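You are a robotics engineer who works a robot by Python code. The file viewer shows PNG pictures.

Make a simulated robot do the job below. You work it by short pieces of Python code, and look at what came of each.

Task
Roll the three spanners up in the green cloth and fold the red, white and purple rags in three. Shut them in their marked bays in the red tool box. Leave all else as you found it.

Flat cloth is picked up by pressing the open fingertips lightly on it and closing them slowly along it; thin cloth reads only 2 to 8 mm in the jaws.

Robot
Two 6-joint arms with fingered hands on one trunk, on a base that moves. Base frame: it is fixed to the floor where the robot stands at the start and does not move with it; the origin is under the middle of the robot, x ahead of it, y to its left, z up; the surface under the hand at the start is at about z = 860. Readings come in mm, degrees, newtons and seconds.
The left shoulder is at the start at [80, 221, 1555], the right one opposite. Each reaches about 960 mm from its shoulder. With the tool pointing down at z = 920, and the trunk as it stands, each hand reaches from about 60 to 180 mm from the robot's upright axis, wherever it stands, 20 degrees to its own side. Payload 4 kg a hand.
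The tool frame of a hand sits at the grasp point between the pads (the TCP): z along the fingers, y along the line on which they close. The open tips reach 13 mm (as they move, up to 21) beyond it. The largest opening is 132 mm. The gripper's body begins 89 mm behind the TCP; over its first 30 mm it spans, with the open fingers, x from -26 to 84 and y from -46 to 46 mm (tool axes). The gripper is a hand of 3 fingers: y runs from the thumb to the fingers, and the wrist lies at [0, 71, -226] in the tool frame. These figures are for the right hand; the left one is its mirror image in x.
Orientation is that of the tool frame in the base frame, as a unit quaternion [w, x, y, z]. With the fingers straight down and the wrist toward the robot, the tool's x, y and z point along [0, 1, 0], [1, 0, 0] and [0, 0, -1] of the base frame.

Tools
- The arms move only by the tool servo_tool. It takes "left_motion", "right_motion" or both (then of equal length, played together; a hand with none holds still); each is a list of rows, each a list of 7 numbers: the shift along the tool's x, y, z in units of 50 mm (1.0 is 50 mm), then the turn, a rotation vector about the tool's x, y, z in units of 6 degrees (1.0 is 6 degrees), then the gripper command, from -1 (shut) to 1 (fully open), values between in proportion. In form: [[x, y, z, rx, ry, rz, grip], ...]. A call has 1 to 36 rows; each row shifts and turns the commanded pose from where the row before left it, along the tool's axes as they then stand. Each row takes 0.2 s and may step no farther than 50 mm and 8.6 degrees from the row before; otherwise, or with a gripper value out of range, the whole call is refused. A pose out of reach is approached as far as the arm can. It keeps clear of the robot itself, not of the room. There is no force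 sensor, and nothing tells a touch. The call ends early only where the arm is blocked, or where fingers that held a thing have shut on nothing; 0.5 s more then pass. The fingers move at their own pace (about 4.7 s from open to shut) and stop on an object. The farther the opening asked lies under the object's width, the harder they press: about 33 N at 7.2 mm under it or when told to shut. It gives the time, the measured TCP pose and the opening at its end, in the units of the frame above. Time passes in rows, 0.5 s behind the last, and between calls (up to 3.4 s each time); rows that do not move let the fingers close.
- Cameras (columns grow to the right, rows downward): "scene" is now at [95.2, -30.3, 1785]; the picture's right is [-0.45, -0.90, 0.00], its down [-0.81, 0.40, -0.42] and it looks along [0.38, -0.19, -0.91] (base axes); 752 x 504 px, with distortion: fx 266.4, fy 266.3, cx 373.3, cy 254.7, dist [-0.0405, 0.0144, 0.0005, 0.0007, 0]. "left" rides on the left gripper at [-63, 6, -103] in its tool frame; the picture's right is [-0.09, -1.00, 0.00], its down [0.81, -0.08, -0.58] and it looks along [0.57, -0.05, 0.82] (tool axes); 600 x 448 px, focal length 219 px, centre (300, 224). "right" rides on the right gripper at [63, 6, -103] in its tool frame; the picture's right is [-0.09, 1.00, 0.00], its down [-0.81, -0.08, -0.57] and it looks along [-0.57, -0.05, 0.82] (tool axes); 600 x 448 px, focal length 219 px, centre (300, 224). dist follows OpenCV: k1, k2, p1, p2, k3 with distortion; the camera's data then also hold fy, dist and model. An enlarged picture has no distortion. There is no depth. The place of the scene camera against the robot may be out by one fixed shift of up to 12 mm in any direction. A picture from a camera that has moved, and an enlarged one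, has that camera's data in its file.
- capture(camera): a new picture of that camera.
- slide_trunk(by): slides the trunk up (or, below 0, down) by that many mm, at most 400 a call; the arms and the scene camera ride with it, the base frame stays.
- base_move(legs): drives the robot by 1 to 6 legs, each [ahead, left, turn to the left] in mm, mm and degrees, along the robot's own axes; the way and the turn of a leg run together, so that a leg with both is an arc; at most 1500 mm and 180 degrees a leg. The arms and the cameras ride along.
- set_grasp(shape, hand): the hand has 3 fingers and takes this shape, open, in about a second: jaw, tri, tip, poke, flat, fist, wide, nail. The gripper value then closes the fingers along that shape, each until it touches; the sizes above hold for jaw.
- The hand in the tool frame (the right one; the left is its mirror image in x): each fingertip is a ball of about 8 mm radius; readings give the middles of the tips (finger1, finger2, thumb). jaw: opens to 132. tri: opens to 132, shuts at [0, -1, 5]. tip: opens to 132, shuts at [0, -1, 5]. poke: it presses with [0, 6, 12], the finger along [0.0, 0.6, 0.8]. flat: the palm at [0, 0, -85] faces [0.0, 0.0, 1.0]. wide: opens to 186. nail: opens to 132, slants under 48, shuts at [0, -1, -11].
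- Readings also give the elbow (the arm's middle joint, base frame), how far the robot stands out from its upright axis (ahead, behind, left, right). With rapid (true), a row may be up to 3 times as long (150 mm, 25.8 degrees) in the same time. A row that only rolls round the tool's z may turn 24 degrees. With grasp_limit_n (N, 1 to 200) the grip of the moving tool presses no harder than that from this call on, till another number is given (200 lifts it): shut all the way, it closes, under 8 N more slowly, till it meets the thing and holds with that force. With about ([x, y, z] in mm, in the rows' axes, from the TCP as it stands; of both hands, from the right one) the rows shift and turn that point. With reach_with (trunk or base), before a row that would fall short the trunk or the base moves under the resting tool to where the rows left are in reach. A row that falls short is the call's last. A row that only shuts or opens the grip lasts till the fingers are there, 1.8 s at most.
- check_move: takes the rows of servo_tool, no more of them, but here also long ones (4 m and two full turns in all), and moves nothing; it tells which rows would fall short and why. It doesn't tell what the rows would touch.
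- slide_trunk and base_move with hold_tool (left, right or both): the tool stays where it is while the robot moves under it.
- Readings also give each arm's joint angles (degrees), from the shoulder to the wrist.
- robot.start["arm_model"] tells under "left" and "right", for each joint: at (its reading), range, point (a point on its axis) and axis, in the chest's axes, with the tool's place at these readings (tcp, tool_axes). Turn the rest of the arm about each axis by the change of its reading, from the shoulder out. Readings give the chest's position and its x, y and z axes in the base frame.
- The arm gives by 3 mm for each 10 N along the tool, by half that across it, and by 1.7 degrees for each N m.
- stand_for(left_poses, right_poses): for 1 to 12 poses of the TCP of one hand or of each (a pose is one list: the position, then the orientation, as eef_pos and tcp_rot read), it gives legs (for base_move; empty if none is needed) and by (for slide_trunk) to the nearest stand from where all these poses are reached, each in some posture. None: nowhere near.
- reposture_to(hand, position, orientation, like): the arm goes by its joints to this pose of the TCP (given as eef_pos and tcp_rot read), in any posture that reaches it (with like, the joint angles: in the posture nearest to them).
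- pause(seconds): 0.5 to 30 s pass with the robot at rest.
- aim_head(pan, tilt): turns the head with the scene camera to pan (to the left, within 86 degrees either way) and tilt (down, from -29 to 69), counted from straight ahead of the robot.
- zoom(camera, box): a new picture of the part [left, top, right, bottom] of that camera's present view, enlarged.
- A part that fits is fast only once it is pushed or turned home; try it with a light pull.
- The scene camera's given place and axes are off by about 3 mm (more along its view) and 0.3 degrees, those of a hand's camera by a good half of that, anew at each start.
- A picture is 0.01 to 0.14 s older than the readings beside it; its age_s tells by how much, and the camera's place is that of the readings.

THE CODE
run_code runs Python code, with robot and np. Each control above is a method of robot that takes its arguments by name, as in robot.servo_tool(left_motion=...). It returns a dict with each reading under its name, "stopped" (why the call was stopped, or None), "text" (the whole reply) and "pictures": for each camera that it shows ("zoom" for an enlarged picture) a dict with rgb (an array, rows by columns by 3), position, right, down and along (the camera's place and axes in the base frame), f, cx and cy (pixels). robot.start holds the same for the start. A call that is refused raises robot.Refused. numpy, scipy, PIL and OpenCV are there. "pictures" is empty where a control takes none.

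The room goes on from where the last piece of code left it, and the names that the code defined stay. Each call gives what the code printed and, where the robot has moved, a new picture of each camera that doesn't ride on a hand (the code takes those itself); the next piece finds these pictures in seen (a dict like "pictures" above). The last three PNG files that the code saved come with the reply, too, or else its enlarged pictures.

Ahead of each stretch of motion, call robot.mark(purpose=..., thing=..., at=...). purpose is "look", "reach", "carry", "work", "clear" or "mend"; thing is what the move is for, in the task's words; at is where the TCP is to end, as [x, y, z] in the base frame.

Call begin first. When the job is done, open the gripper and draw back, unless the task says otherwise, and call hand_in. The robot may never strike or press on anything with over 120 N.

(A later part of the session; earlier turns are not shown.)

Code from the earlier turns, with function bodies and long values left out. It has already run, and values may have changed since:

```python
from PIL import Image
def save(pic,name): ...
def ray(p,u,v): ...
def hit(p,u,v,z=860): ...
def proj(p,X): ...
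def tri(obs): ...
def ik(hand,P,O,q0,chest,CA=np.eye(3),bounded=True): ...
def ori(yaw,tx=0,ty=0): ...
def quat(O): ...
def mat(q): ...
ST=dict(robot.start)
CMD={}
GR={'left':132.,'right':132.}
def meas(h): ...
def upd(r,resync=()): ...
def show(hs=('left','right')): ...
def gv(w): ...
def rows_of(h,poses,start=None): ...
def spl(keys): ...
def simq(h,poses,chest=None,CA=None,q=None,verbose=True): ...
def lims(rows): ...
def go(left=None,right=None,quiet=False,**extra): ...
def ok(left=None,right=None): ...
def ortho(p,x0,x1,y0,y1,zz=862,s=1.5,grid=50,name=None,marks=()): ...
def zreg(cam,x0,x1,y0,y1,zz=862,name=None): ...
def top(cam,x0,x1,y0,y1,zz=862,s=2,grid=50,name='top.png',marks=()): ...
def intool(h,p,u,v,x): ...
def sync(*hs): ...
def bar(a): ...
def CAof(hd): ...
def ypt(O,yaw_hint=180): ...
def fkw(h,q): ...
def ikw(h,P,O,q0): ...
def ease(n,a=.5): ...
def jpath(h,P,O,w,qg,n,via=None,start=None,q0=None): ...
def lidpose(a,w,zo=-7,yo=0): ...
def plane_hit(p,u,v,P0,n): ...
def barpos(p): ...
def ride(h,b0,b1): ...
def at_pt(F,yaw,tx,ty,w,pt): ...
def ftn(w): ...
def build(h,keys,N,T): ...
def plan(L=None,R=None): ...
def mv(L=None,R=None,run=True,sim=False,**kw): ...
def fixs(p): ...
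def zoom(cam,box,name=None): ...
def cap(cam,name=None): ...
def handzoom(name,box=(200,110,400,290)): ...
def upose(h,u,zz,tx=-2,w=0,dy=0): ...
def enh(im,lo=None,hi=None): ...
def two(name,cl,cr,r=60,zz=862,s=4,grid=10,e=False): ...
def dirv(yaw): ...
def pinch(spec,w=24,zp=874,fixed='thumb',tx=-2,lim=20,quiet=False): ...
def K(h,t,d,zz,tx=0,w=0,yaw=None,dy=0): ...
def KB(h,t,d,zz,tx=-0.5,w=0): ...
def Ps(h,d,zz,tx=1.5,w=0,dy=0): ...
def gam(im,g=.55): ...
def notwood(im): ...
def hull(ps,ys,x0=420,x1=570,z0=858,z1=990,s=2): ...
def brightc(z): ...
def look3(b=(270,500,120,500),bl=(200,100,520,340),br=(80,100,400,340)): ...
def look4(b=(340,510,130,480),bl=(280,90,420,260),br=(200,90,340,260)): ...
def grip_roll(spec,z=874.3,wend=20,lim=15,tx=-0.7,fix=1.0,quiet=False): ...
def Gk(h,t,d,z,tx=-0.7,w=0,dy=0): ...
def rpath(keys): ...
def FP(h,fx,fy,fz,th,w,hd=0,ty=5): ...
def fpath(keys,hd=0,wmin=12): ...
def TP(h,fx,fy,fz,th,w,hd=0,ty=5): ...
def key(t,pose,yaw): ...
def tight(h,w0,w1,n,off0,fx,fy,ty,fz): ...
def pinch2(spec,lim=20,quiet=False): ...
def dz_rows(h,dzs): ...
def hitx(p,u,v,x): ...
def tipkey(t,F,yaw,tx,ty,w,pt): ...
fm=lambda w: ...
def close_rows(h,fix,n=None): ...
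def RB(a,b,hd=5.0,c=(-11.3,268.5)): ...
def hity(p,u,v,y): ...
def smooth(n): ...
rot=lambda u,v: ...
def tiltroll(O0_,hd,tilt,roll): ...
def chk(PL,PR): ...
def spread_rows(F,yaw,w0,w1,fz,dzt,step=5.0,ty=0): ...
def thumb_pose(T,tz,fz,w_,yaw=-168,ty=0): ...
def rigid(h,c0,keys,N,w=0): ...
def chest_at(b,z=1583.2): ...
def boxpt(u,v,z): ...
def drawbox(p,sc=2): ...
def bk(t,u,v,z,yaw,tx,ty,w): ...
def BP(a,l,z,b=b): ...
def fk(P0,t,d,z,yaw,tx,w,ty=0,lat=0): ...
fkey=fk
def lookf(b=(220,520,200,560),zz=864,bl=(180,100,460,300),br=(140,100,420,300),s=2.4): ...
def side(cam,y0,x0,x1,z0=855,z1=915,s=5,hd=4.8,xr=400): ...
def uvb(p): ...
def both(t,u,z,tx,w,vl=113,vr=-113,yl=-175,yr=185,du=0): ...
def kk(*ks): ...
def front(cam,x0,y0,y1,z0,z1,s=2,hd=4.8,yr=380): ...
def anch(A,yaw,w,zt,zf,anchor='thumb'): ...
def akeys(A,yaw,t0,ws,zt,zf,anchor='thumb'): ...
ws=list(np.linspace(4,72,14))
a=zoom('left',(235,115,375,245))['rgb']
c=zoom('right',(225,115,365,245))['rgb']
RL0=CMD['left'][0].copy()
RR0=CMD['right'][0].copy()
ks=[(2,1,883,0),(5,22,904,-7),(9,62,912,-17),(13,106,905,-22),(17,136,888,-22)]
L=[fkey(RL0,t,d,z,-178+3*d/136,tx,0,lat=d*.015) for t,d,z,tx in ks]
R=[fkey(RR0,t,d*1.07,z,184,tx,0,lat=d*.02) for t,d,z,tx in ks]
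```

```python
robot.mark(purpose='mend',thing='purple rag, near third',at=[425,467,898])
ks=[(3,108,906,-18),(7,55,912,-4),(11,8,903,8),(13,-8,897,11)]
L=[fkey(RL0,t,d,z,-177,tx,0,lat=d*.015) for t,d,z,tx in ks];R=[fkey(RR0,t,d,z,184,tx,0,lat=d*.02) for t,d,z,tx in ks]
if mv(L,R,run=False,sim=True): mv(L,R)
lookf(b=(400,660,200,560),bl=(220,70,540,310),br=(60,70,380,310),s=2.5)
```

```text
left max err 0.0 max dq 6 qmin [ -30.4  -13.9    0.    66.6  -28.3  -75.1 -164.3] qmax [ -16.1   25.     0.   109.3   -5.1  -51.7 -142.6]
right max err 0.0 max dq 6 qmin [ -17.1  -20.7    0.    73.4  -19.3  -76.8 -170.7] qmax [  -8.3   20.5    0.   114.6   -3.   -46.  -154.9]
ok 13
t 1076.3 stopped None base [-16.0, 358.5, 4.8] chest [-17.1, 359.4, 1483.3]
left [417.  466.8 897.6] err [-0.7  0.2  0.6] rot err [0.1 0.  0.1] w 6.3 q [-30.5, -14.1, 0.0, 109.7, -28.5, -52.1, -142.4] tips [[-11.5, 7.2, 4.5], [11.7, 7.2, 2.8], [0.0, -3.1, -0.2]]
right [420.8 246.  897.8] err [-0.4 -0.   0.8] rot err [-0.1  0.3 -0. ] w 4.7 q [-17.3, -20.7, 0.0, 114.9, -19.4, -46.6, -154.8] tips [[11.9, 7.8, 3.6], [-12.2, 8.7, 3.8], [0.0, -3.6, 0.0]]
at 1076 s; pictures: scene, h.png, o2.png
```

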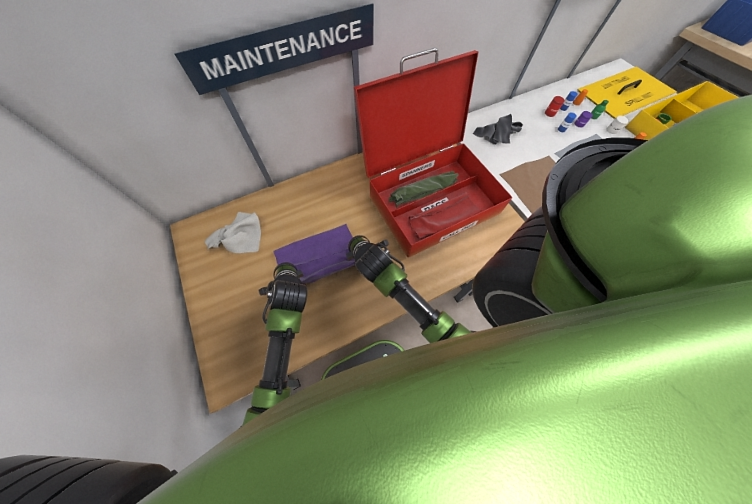

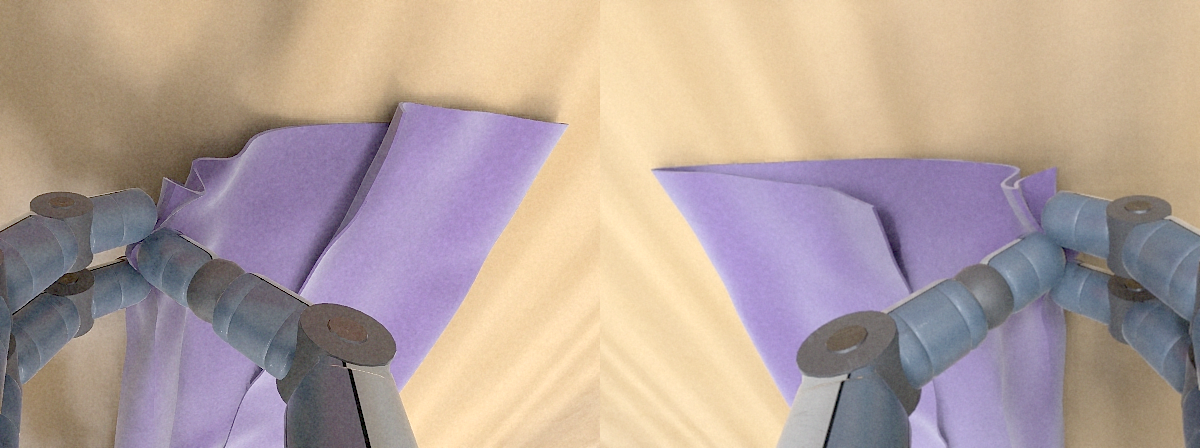

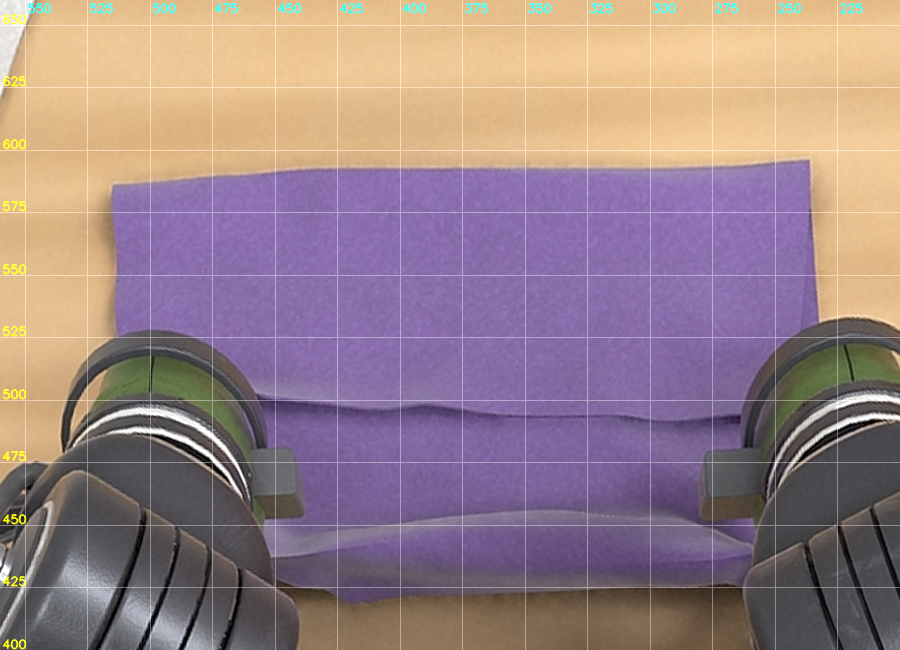

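```python
robot.mark(purpose='work',thing='purple rag, near third',at=[528,477,887])
ks=[(4,18,901,-6),(8,54,903,-18),(11,85,896,-22),(14,102,886,-22)]
L=[fkey(RL0,t,d,z,-177,tx,0,lat=d*.03) for t,d,z,tx in ks];R=[fkey(RR0,t,d,z,184,tx,0,lat=d*.01) for t,d,z,tx in ks]
if mv(L,R,run=False,sim=True): mv(L,R)
lookf(b=(440,660,200,560),bl=(140,70,440,300),br=(160,70,460,300),s=2.5)
```

```text
left max err 0.0 max dq 6 qmin [ -28.   -10.4    0.    69.7  -22.5  -78.3 -164.5] qmax [ -16.6   21.7    0.   107.7   -4.7  -56.5 -148.2]
right max err 0.0 max dq 6 qmin [ -15.4  -16.8    0.    77.5  -14.6  -79.7 -170.5] qmax [  -8.5   16.4    0.   113.2   -2.9  -52.4 -159.6]
ok 14
t 1079.6 stopped None base [-16.0, 358.5, 4.8] chest [-13.6, 359.5, 1483.3]
left [526.7 478.5 886. ] err [-0.3 -0.5  0. ] rot err [-0.  -0.1  0.1] w 6.2 q [-16.8, 20.4, 0.0, 72.2, -4.9, -75.1, -164.2] tips [[-11.5, 7.2, 4.5], [11.7, 7.2, 2.8], [0.0, -3.1, -0.2]]
right [530.5 256.8 886.6] err [-0.2  0.4  0.6] rot err [-0.1  0.1  0.1] w 4.6 q [-8.8, 15.3, 0.0, 79.7, -3.1, -77.2, -170.3] tips [[11.9, 7.8, 3.6], [-12.2, 8.7, 3.8], [0.0, -3.6, 0.0]]
at 1080 s; pictures: scene, h.png, o2.png
```

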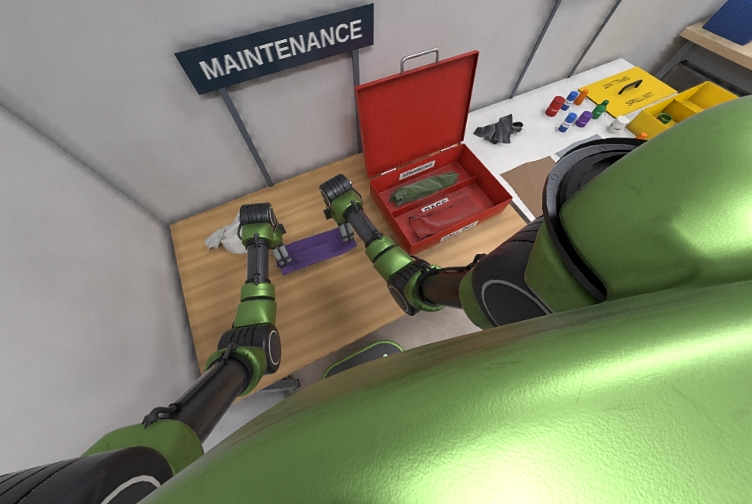

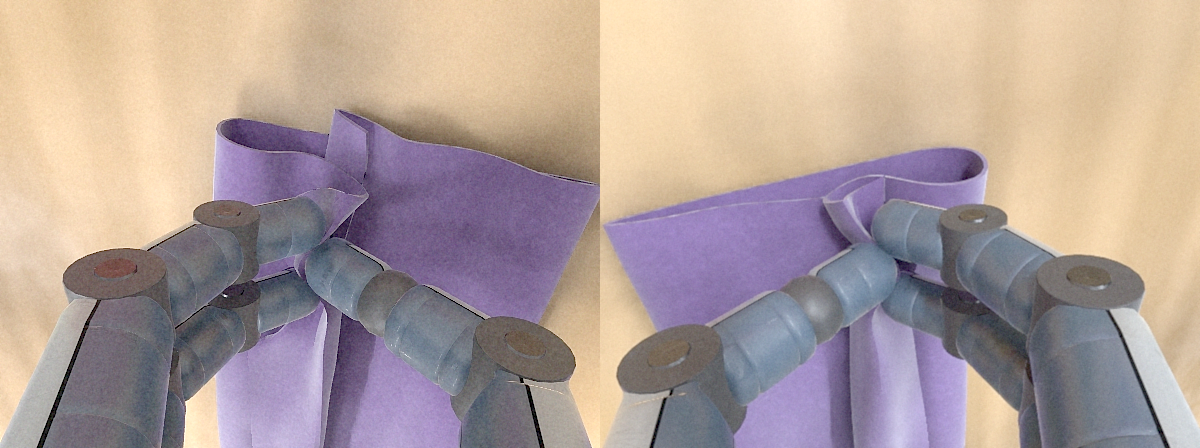

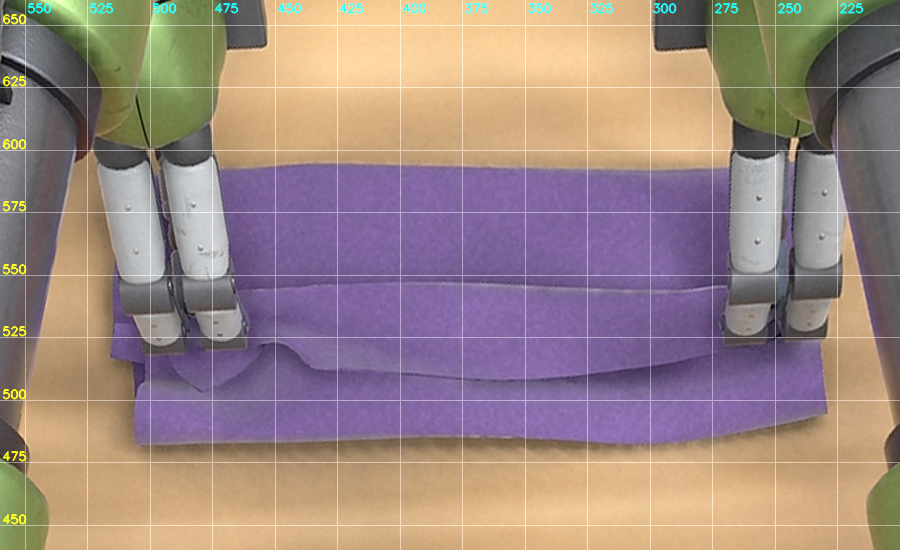

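```python
robot.mark(purpose='work',thing='purple rag, hem of the near flap',at=[540,452,881])
ws=list(np.linspace(12,80,14));ks={}
for h,A,yw,P0,la in(('left',(491,452),-178,RL0,3.2),('right',(492,272),181,RR0,1)):
    P,tx=anch(A,yw,12,877.3,873.8,'fingers')
    ks[h]=[fkey(P0,2,109,886,yw,-20,0,lat=la),fkey(P0,5,112,888,yw,-12,15,lat=la),fkey(P0,8,106,901,yw,0,15,lat=la),(12,P[0]+1,P[1],896,yw,tx,0,12),(14,P[0],P[1],P[2]+3,yw,tx,0,12)]+akeys(A,yw,15,ws,877.3,873.8,'fingers')
    k=ks[h][-1];ks[h]+=[(k[0]+1,*k[1:]),(k[0]+4,k[1]+8,k[2],903,yw,0,0,80)]
    print(np.array(ks[h])[[5,10,-3]])
if mv(ks['left'],ks['right'],run=False,sim=True): mv(ks['left'],ks['right'])
lookf(b=(440,660,200,560),bl=(140,70,460,310),br=(140,70,460,310),s=2.5)
```

```text
[[  15.   504.8  452.5  880.2 -178.     4.4    0.    12. ]
 [  20.   518.1  452.9  880.2 -178.     2.3    0.    38.2]
 [  28.   539.1  453.7  880.2 -178.     1.3    0.    80. ]]
[[ 15.  505.9 272.2 880.2 181.    4.4   0.   12. ]
 [ 20.  519.1 272.5 880.2 181.    2.3   0.   38.2]
 [ 28.  540.2 272.8 880.2 181.    1.3   0.   80. ]]
left max err 0.0 max dq 5 qmin [ -24.8    2.6    0.    70.4  -19.   -73.8 -165.4] qmax [ -16.6   21.5    0.    94.4   -4.7  -53.9 -152.3]
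right max err 0.0 max dq 4 qmin [ -15.4   -3.2    0.    78.1  -16.6  -76.  -168.4] qmax [  -8.5   16.1    0.   100.8   -3.7  -53.5 -156. ]
ok 32
t 1086.6 stopped None base [-16.0, 358.5, 4.8] chest [-14.4, 359.6, 1483.3]
left [546.8 454.2 903.1] err [-0.3  0.5  0.1] rot err [0.2 0.  0.1] w 78.0 q [-22.2, 10.7, 0.0, 87.0, -14.5, -60.0, -157.5] tips [[-12.4, 48.8, 5.3], [11.9, 46.8, 4.1], [-0.2, -47.3, 4.1]]
right [547.7 273.  903.4] err [-0.5  0.2  0.4] rot err [0.1 0.2 0.1] w 80.8 q [-12.8, 5.0, 0.0, 94.2, -11.9, -60.9, -161.4] tips [[11.1, 48.4, 6.2], [-11.9, 47.7, 5.5], [0.1, -49.2, 4.6]]
at 1087 s; pictures: scene, h.png, o2.png
```

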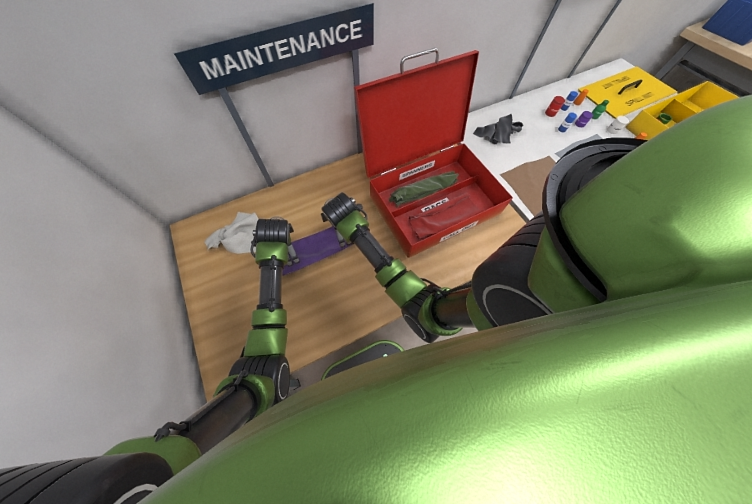

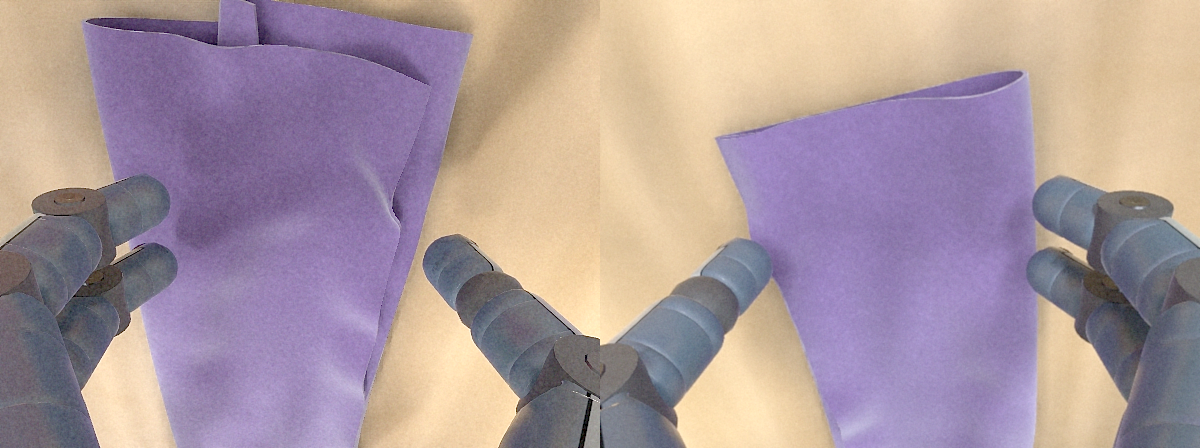

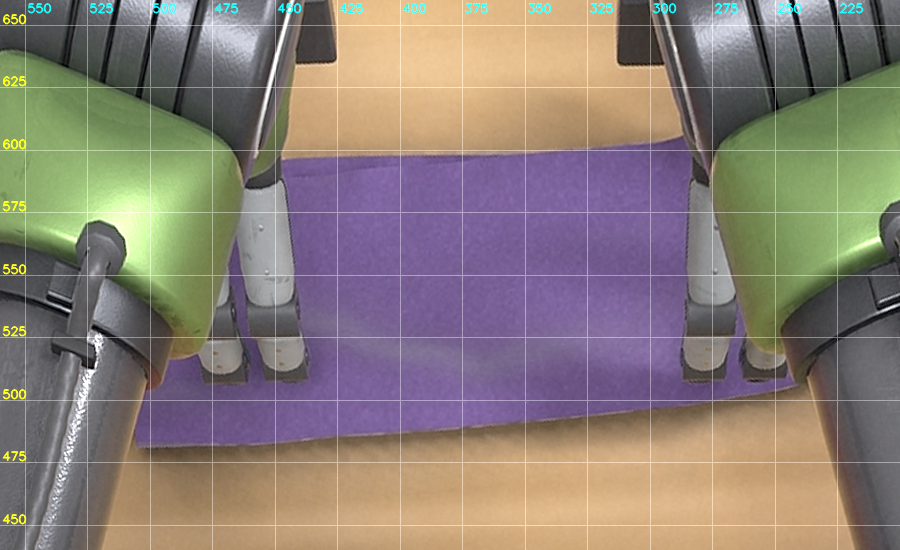

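```python
robot.mark(purpose='reach',thing='folded purple rag',at=[574,482,874])
L=[(8,574,482,900,-176,-7,0,40)];R=[(8,592,266,900,184,-7,0,40)]
if mv(L,R,run=False,sim=True): mv(L,R)
two('o.png',(560,480),(575,268),r=60,zz=866,s=5,grid=10,e=True)
```

```text
left max err 0.0 max dq 2 qmin [ -21.4   12.2    0.    76.   -13.6  -63.3 -161.7] qmax [ -17.1   18.8    0.    84.7   -9.9  -60.1 -158.2]
right max err 0.0 max dq 3 qmin [ -12.2    6.9    0.    79.8  -11.1  -63.6 -169. ] qmax [  -9.2   16.2    0.    91.6   -6.   -60.9 -162.4]
ok 8
t 1088.8 stopped None base [-16.0, 358.5, 4.8] chest [-13.8, 359.6, 1483.3]
left [573.8 481.8 900.2] err [-0.2 -0.2  0.2] rot err [-0.   0.1 -0. ] w 39.5 q [-17.2, 18.0, 0.0, 77.6, -9.9, -63.9, -161.7] tips [[-12.3, 28.3, 5.1], [12.2, 28.1, 5.7], [0.0, -29.2, 3.8]]
right [591.6 265.9 900.3] err [-0.4 -0.1  0.3] rot err [ 0.1 -0.  -0.1] w 39.9 q [-9.3, 15.4, 0.0, 81.4, -6.1, -64.1, -168.7] tips [[12.3, 28.7, 5.6], [-11.6, 27.2, 5.1], [0.1, -28.7, 4.3]]
at 1089 s; pictures: scene, o.png
```

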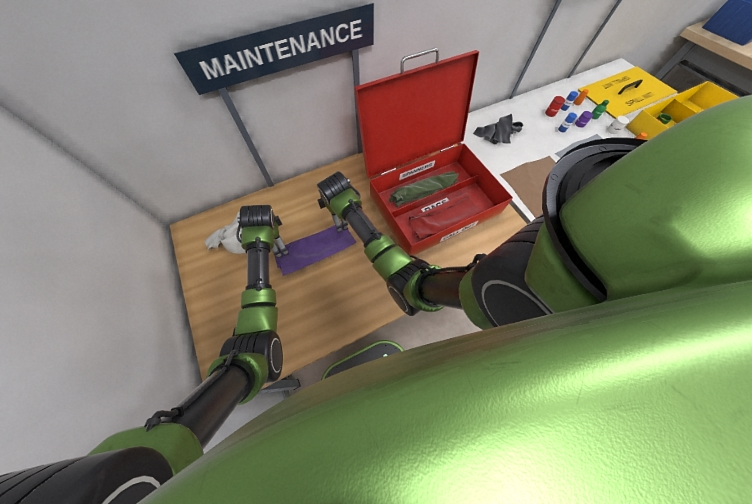

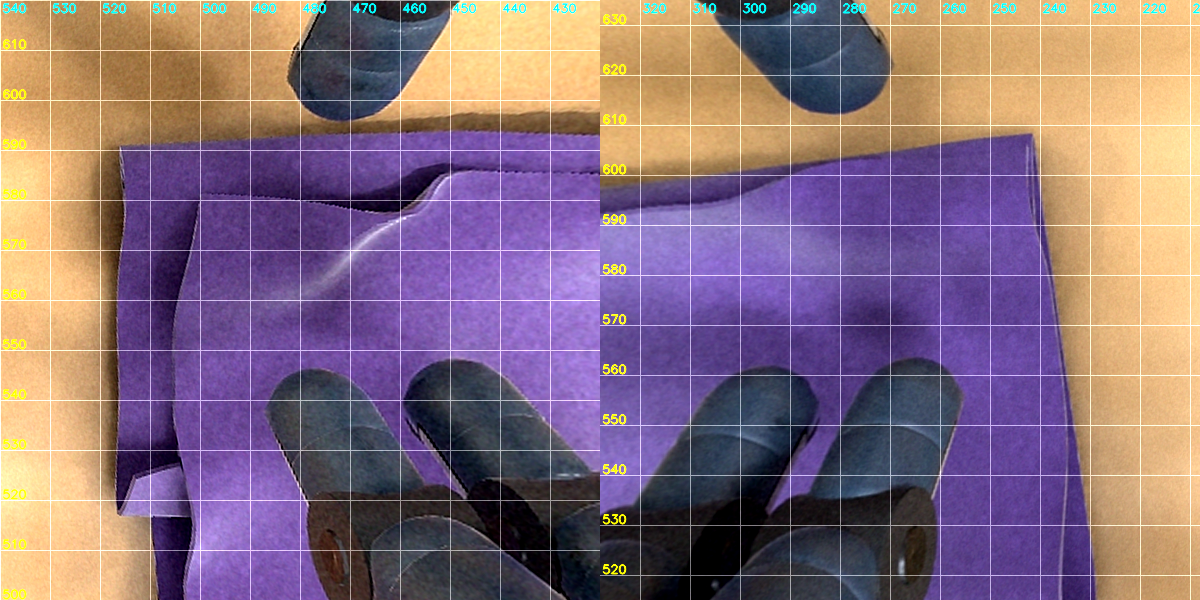

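```python
r=pinch2({'left':dict(x=576,y=483,yaw=-177,tx=-7,ty=0,w=41,z=874.2,fix=-1),'right':dict(x=588.5,y=265,yaw=185,tx=-7,ty=0,w=40,z=874.0,fix=-1)},lim=20)
a=zoom('left',(215,115,375,255))['rgb'];c=zoom('right',(225,115,385,255))['rgb']
Image.fromarray(np.hstack([gam(a,.6),gam(c,.6)])).save('h.png')
```

```text
t 1091.9 stopped None base [-16.0, 358.5, 4.8] chest [-14.7, 359.6, 1483.4]
left [556.8 482.1 875.2] err [-0.4  0.1  1. ] rot err [ 0.  -0.  -0.2] w 11.8 q [-17.5, 15.5, 0.0, 76.9, -9.7, -60.7, -162.0] tips [[-12.1, 8.7, 3.2], [11.4, 8.2, 3.1], [0.1, -7.5, 0.7]]
right [570.  263.8 875.4] err [-0.2  0.4  1.4] rot err [ 0.1 -0.1 -0.1] w 10.2 q [-9.6, 12.0, 0.0, 81.8, -5.8, -61.0, -169.2] tips [[12.5, 8.1, 3.8], [-11.9, 8.7, 2.2], [0.1, -6.9, 0.3]]
at 1092 s; pictures: scene, h.png
```

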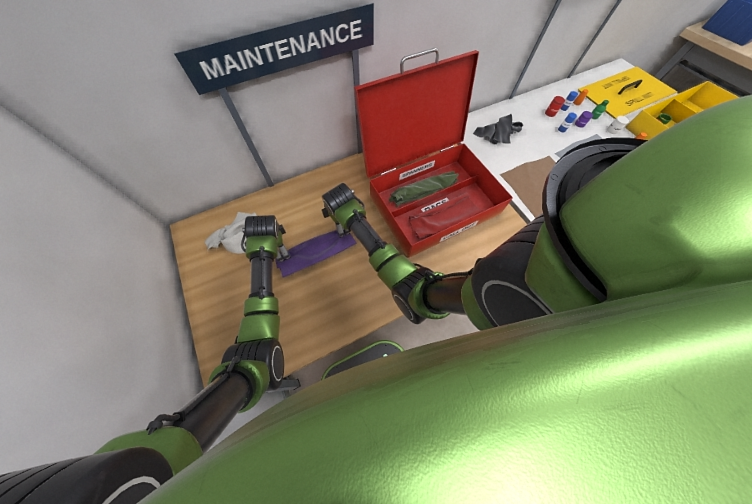

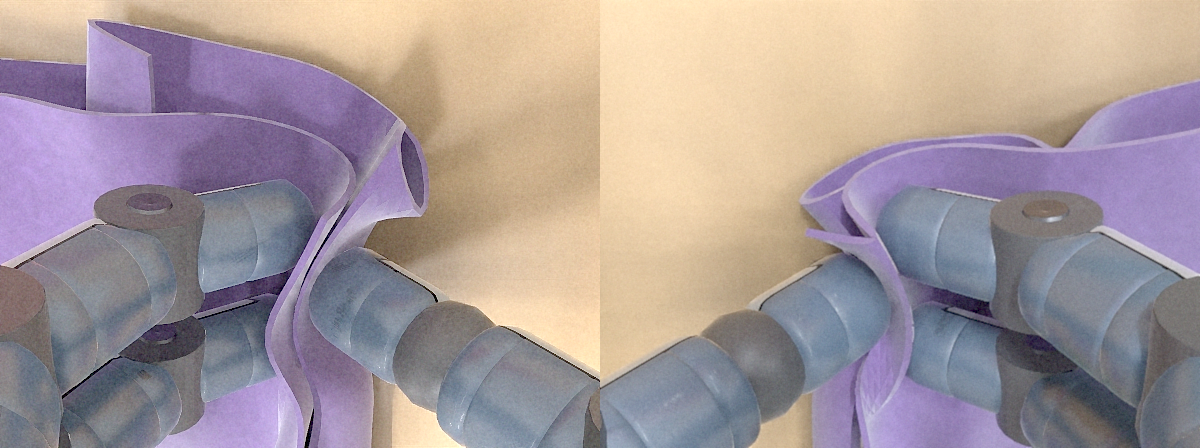

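```python
robot.mark(purpose='carry',thing='folded purple rag',at=[480,-5,895])
L=[(2,556,482,883,-177,-7,0,0),(6,535,482,935,-176,-6,0,0),(14,497,485,1078,-175,-8,0,0)]
R=[(2,569,263.5,883,185,-7,0,0),(6,550,264,935,185,-6,0,0),(14,516,267.5,1078,185,-8,0,0)]
if mv(L,R,run=False,sim=True): mv(L,R)
a=zoom('left',(200,100,420,290))['rgb'];c=zoom('right',(180,100,400,290))['rgb']
Image.fromarray(np.hstack([gam(a,.6),gam(c,.6)])).save('h.png')
Image.fromarray(front('scene',506,200,560,940,1120,s=2.5)).save('h2.png')
```

```text
left max err 0.0 max dq 4 qmin [ -18.9   11.8    0.    76.   -10.3  -97.  -164.9] qmax [ -17.5   16.2    0.   112.3   -9.7  -60.6 -161.8]
right max err 0.0 max dq 4 qmin [ -11.7    9.1    0.    80.8   -6.   -96.9 -171. ] qmax [  -9.4   13.6    0.   114.8   -5.6  -61.  -169.5]
ok 14
t 1095.5 stopped None base [-16.1, 358.5, 4.8] chest [-14.4, 359.6, 1483.3]
left [ 496.2  484.8 1077.9] err [-0.8 -0.2 -0.1] rot err [ 0.1 -0.3  0.2] w 10.4 q [-19.2, 14.6, 0.0, 113.7, -10.5, -97.3, -164.6] tips [[-12.1, 8.7, 3.2], [11.4, 8.2, 3.1], [-0.1, -6.3, 0.9]]
right [ 515.1  267.3 1078.2] err [-0.9 -0.2  0.2] rot err [-0.2  0.2 -0.2] w 8.0 q [-12.0, 13.1, 0.0, 115.9, -6.5, -97.6, -170.8] tips [[12.1, 7.8, 4.1], [-12.4, 9.1, 3.4], [0.4, -5.6, 1.1]]
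at 1096 s; pictures: scene, h.png, h2.png
```

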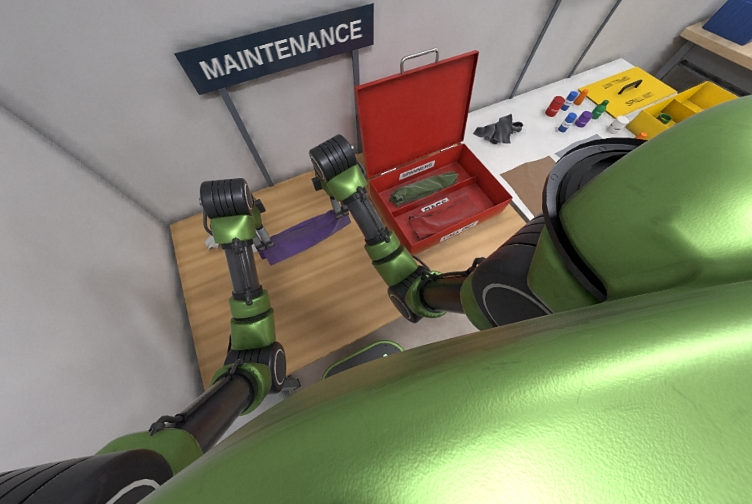

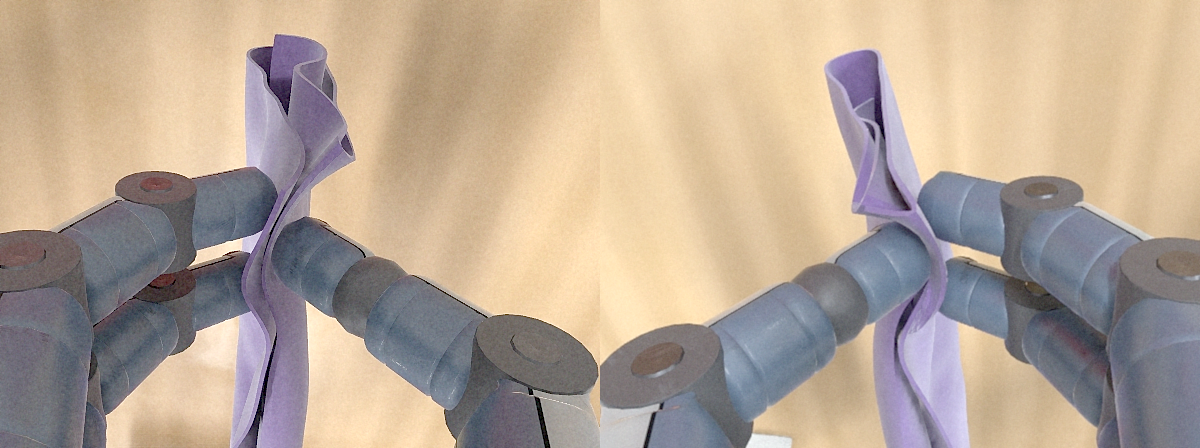

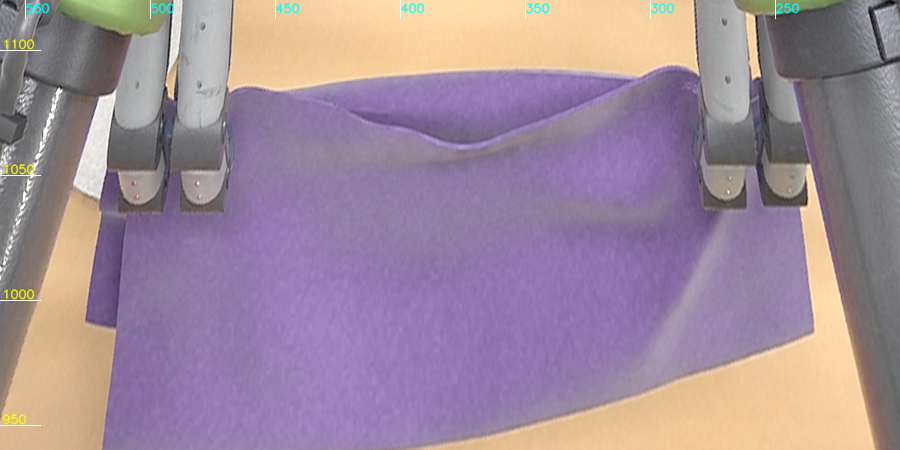

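```python
b0=list(ST['robot x, y, heading'])
r=robot.base_move(legs=[[-87,-491,0.3]]);upd(r);b1=ST['robot x, y, heading']
ride('left',b0,b1);ride('right',b0,b1);show()
print(uvb(meas('left')[0]),uvb(meas('right')[0]))
cl=cap('left');cr=cap('right')
Image.fromarray(np.hstack([drawbox(cl,1),drawbox(cr,1)])).save('h.png')
Pl=meas('left')[0];Pr=meas('right')[0]
Image.fromarray(np.hstack([side('left',Pl[1]+26,Pl[0]-60,Pl[0]+60,950,1100,4,xr=Pl[0]),side('right',Pr[1]-24,Pr[0]-60,Pr[0]+60,950,1100,4,xr=Pr[0])[:,:480]])).save('h2.png')
```

```text
t 1100.6 stopped None base [-63.7, -138.1, 5.1] chest [-58.1, -139.3, 1483.3]
left [ 451.9  -10.4 1078.1] err [ 3.2 -1.5  0.1] rot err [ 0.2 -0.3  0.3] w 10.4 q [-19.2, 14.6, 0.0, 113.6, -10.5, -97.3, -164.6] tips [[-12.1, 8.7, 3.2], [11.4, 8.2, 3.1], [-0.1, -6.3, 0.9]]
right [ 472.6 -227.4 1077.9] err [ 3.7 -1.1 -0.1] rot err [-0.  0. -0.] w 8.0 q [-12.0, 13.1, 0.0, 115.9, -6.3, -97.4, -170.8] tips [[12.1, 7.8, 4.1], [-12.4, 9.1, 3.4], [0.4, -5.6, 1.1]]
[-245.   112.2 1078.1] [-244.1 -105.8 1077.9]
at 1101 s; pictures: scene, h.png, h2.png
```

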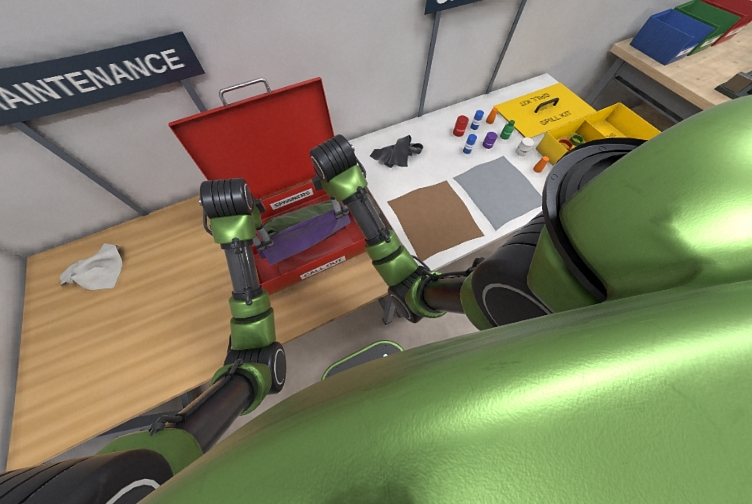

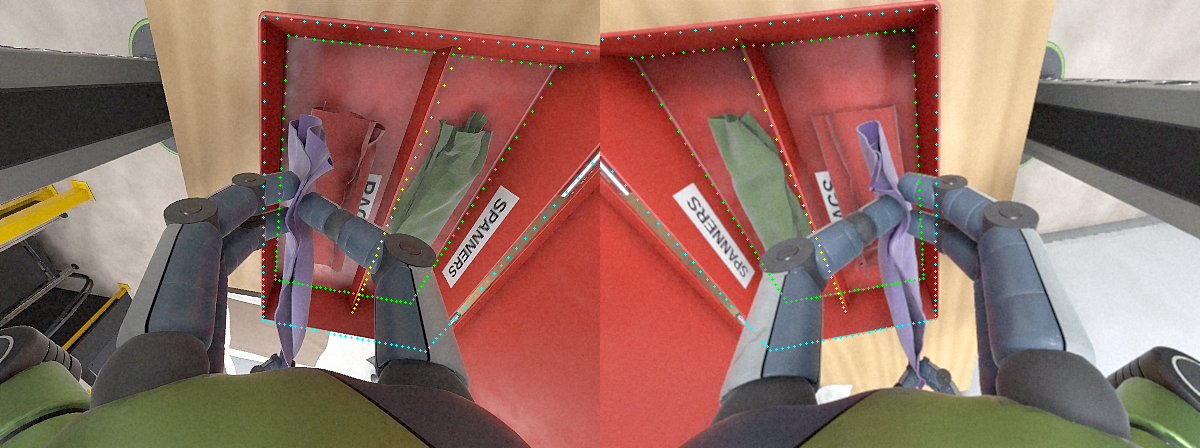

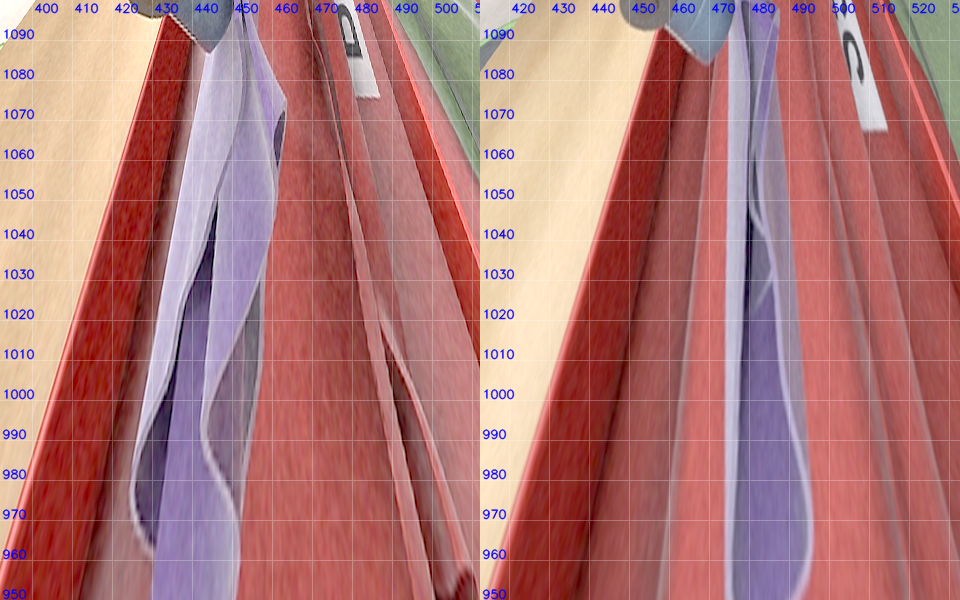

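```python
sync('left','right')
def both(t,u,z,tx,w,vl=113,vr=-113,yl=-175,yr=185,du=0): return bk(t,u,vl,z,yl,tx,0,w),bk(t,u+du,vr,z,yr,tx,0,w)
L,R=kk(both(4,-262,1025,-13,0,110,-110,du=-3),both(7,-269,982,-17,0,109,-112,du=-6),both(10,-254,947,-16,0,109,-113,du=-4),both(13,-224,917,-13,0,109,-113),both(16,-198,900,-12,0,109,-113))
if mv(L,R,run=False,sim=True): mv(L,R)
lookf(b=(390,610,-340,110),zz=880,bl=(130,90,420,290),br=(180,90,470,290),s=2)
```

```text
left max err 0.0 max dq 3 qmin [ -19.1   11.2    0.    79.1   -9.9  -96.2 -164.4] qmax [ -16.8   17.     0.   111.6   -7.1  -69.4 -162.1]
right max err 0.0 max dq 3 qmin [ -11.6    8.1    0.    82.3   -6.   -96.4 -170.7] qmax [  -9.4   14.7    0.   114.2   -4.2  -69.5 -169.9]
ok 16
t 1104.4 stopped None base [-63.7, -138.0, 5.1] chest [-57.0, -138.0, 1483.3]
left [499.5  -8.8 900. ] err [0.5 0.5 0. ] rot err [-0.1  0.3 -0.1] w 10.3 q [-16.9, 16.4, 0.0, 80.3, -8.1, -70.0, -162.4] tips [[-12.1, 8.7, 3.2], [11.4, 8.2, 3.1], [-0.1, -6.3, 0.9]]
right [ 519.7 -229.5  900.3] err [0.5 0.9 0.3] rot err [-0.   0.3  0.1] w 8.0 q [-9.5, 14.2, 0.0, 83.5, -4.8, -70.2, -170.0] tips [[12.1, 7.8, 4.1], [-12.4, 9.1, 3.4], [0.4, -5.6, 1.1]]
at 1105 s; pictures: scene, h.png, o2.png
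```

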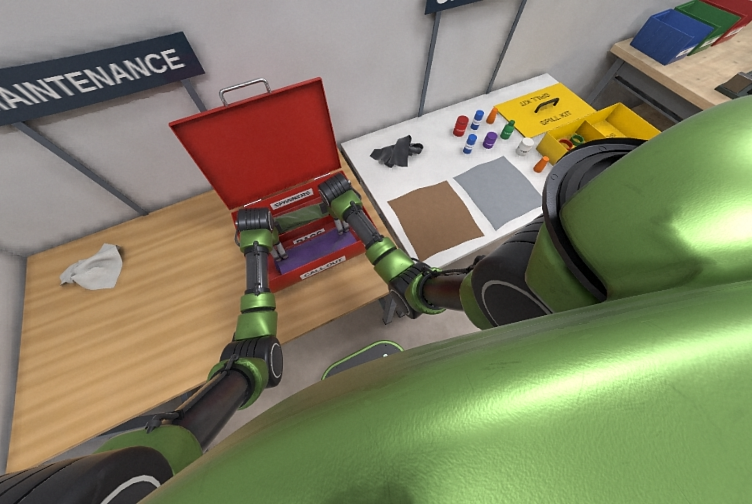

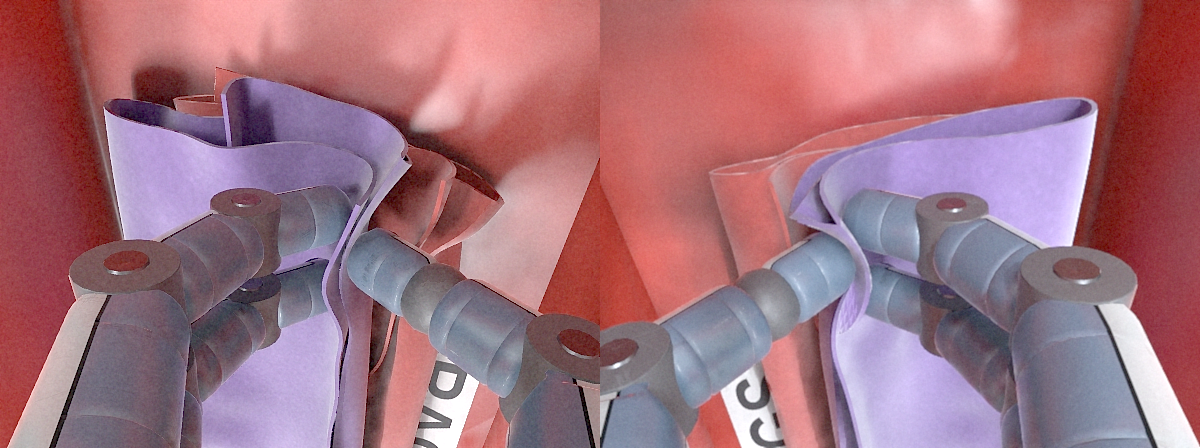

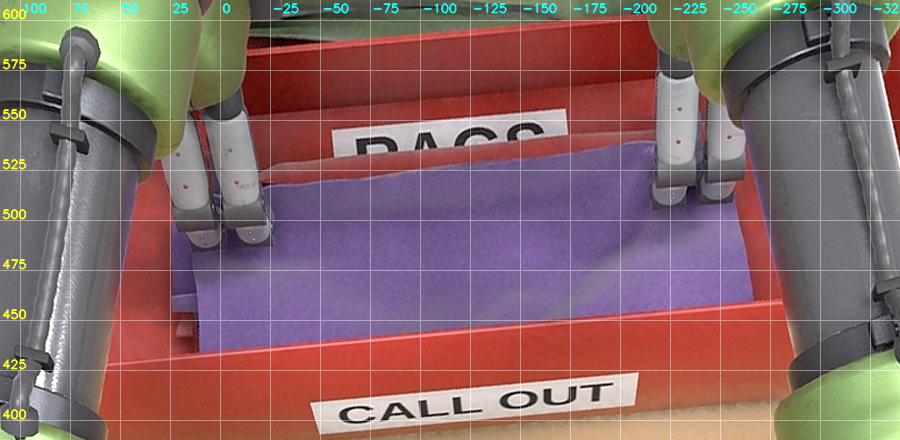

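```python
robot.mark(purpose='clear',thing='folded purple rag',at=[470,0,1030])
L,R=kk(both(2,-195,897,-11,0,109),both(6,-194,897,-3,21,109),both(10,-178,900,12,20,109),both(13,-166,913,16,20,109),both(16,-162,950,10,20,109),both(21,-215,1030,0,24,122,-105))
if mv(L,R,run=False,sim=True): mv(L,R)
b=(380,610,-340,110)
ps={c:zreg(c,*b,880) for c in('scene','left','right')}
Image.fromarray(np.vstack([gam(ortho(ps[c],*b,880,2.1,25),.7) for c in ps])).save('o2.png')
pl=zreg('left',420,560,-90,50,880);pr=zreg('right',420,570,-280,-130,880)
Image.fromarray(np.hstack([gam(pl['rgb'],.8),gam(pr['rgb'],.8)])).save('h.png')
```

```text
left max err 0.0 max dq 6 qmin [ -20.     5.3    0.    78.8  -24.   -80.7 -164.4] qmax [ -17.    17.     0.   108.6   -8.5  -43.8 -150.7]
right max err 0.0 max dq 6 qmin [ -11.9    2.6    0.    82.2  -14.   -80.4 -170. ] qmax [  -9.3   14.6    0.   110.7   -4.8  -41.5 -163. ]
ok 21
t 1109.9 stopped None base [-63.8, -138.0, 5.1] chest [-58.3, -137.9, 1483.3]
left [ 481.1    3.3 1030.3] err [0.2 1.2 0.3] rot err [ 0.  -0.2  0.1] w 23.1 q [-17.8, 10.1, 0.0, 109.5, -11.6, -80.9, -164.3] tips [[-12.0, 20.7, 4.8], [11.6, 20.0, 5.7], [0.2, -20.8, 3.2]]
right [ 501.3 -222.8 1030.2] err [-0.2  1.2  0.2] rot err [ 0.  -0.2  0.1] w 23.9 q [-12.2, 8.6, 0.0, 111.5, -8.0, -80.6, -169.3] tips [[11.2, 19.7, 4.9], [-11.5, 19.7, 5.5], [0.5, -20.2, 3.7]]
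at 1110 s; pictures: scene, o2.png, h.png
```

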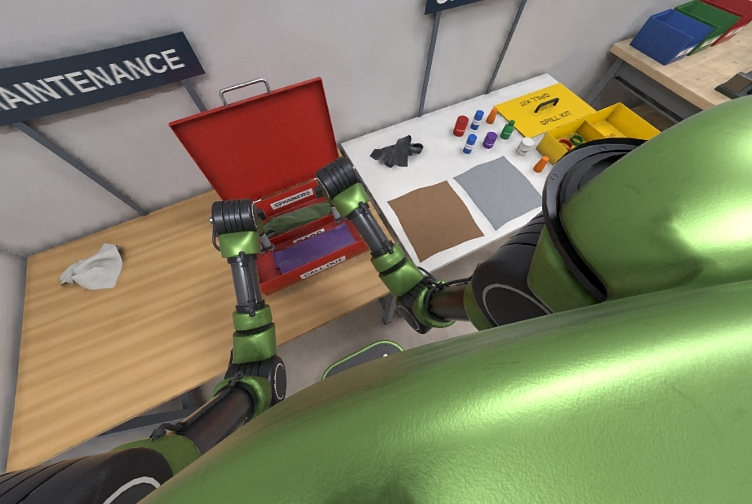

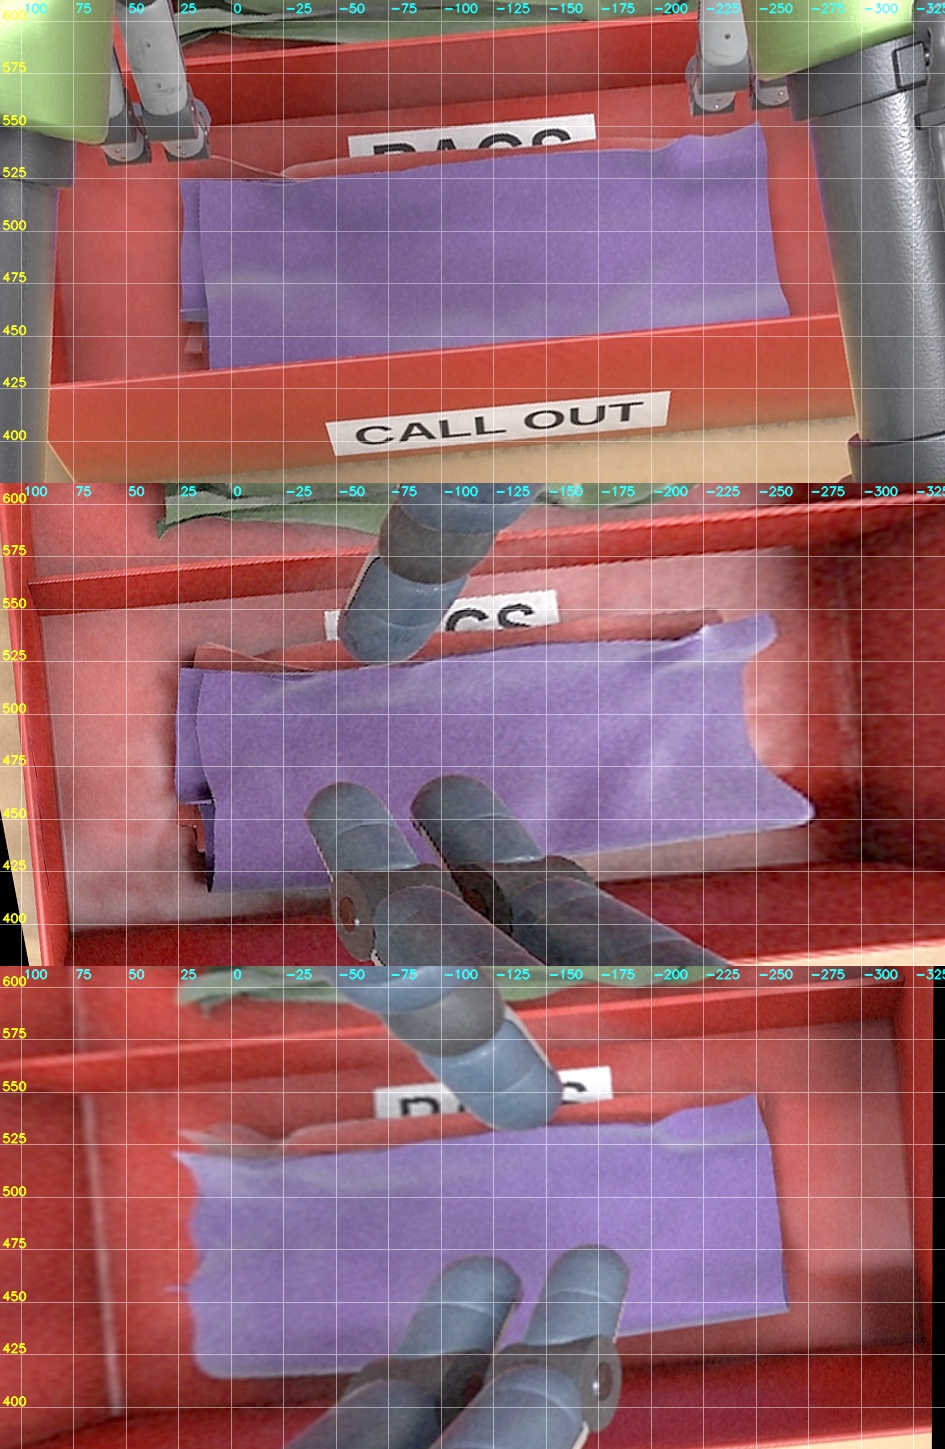

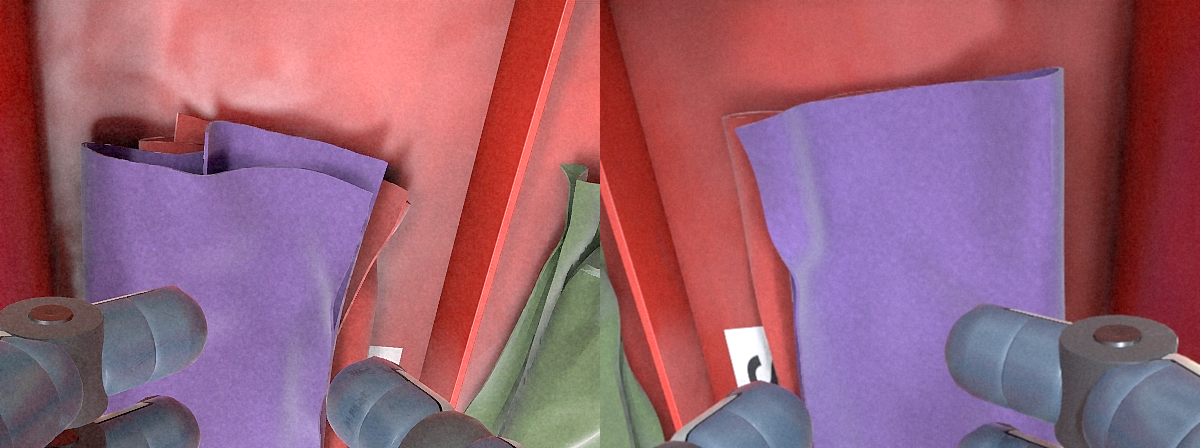

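```python
robot.mark(purpose='reach',thing='white rag',at=[662,597,875])
r=robot.base_move(legs=[[90,492,-0.3]]);upd(r);sync('left','right');show()
L=[(7,600,565,985,-175,0,0,34),(13,655,594,930,-174,-2,0,40)]
R=[(13,510,170,990,172,0,0,28)]
if mv(L,R,run=False,sim=True): mv(L,R)
b=(590,830,520,780)
pl=zreg('left',*b,870);ps_=zreg('scene',*b,870)
def wenh(im): return np.clip((im.astype(float)-40)*1.3,0,255).astype(np.uint8)
Image.fromarray(pl['rgb']).save('h.png');Image.fromarray(wenh(ps_['rgb'])).save('h2.png')
Image.fromarray(ortho(pl,*b,864,3.2,10)).save('o.png')
```

```text
t 1113.4 stopped None base [-13.8, 353.1, 5.0] chest [-10.5, 354.8, 1483.3]
left [ 529.5  492.8 1030. ] err [0. 0. 0.] rot err [0. 0. 0.] w 23.1 q [-17.9, 10.2, 0.0, 109.4, -11.6, -81.0, -164.3] tips [[-12.0, 20.7, 4.8], [11.6, 20.0, 5.7], [0.2, -20.8, 3.2]]
right [ 548.8  266.7 1030.2] err [0. 0. 0.] rot err [0. 0. 0.] w 23.9 q [-12.2, 8.6, 0.0, 111.5, -8.0, -80.7, -169.3] tips [[11.2, 19.7, 4.9], [-11.5, 19.7, 5.5], [0.5, -20.2, 3.7]]
left max err 1.8 max dq 5 qmin [ -15.8   11.5    0.    68.1  -10.4  -79.2 -173. ] qmax [  -4.4   26.8    0.   106.4   -4.5  -57.2 -165.8]
right max err 0.0 max dq 1 qmin [ -11.3   -0.9    0.   111.    -9.3  -80.1 -169.1] qmax [  -1.3    8.3    0.   115.3   -8.1  -75.6 -166.7]
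ok 13
t 1116.7 stopped None base [-13.8, 353.0, 4.9] chest [-10.3, 353.7, 1483.3]
left [655.7 591.1 929.9] err [ 0.7 -2.9 -0.1] rot err [ 0.5 -0.3  0.6] w 38.3 q [-4.7, 26.0, 0.0, 69.7, -5.2, -57.6, -172.4] tips [[-12.4, 28.3, 5.5], [11.6, 27.6, 5.9], [0.3, -28.6, 5.6]]
right [510. 169. 990.] err [ 0. -1.  0.] rot err [0.2 0.1 0.1] w 27.4 q [-1.1, -1.4, 0.0, 116.3, -8.8, -75.8, -166.9] tips [[11.5, 21.7, 4.6], [-11.9, 22.1, 4.8], [-0.4, -23.2, 3.7]]
at 1117 s; pictures: scene, h.png, h2.png, o.png
```

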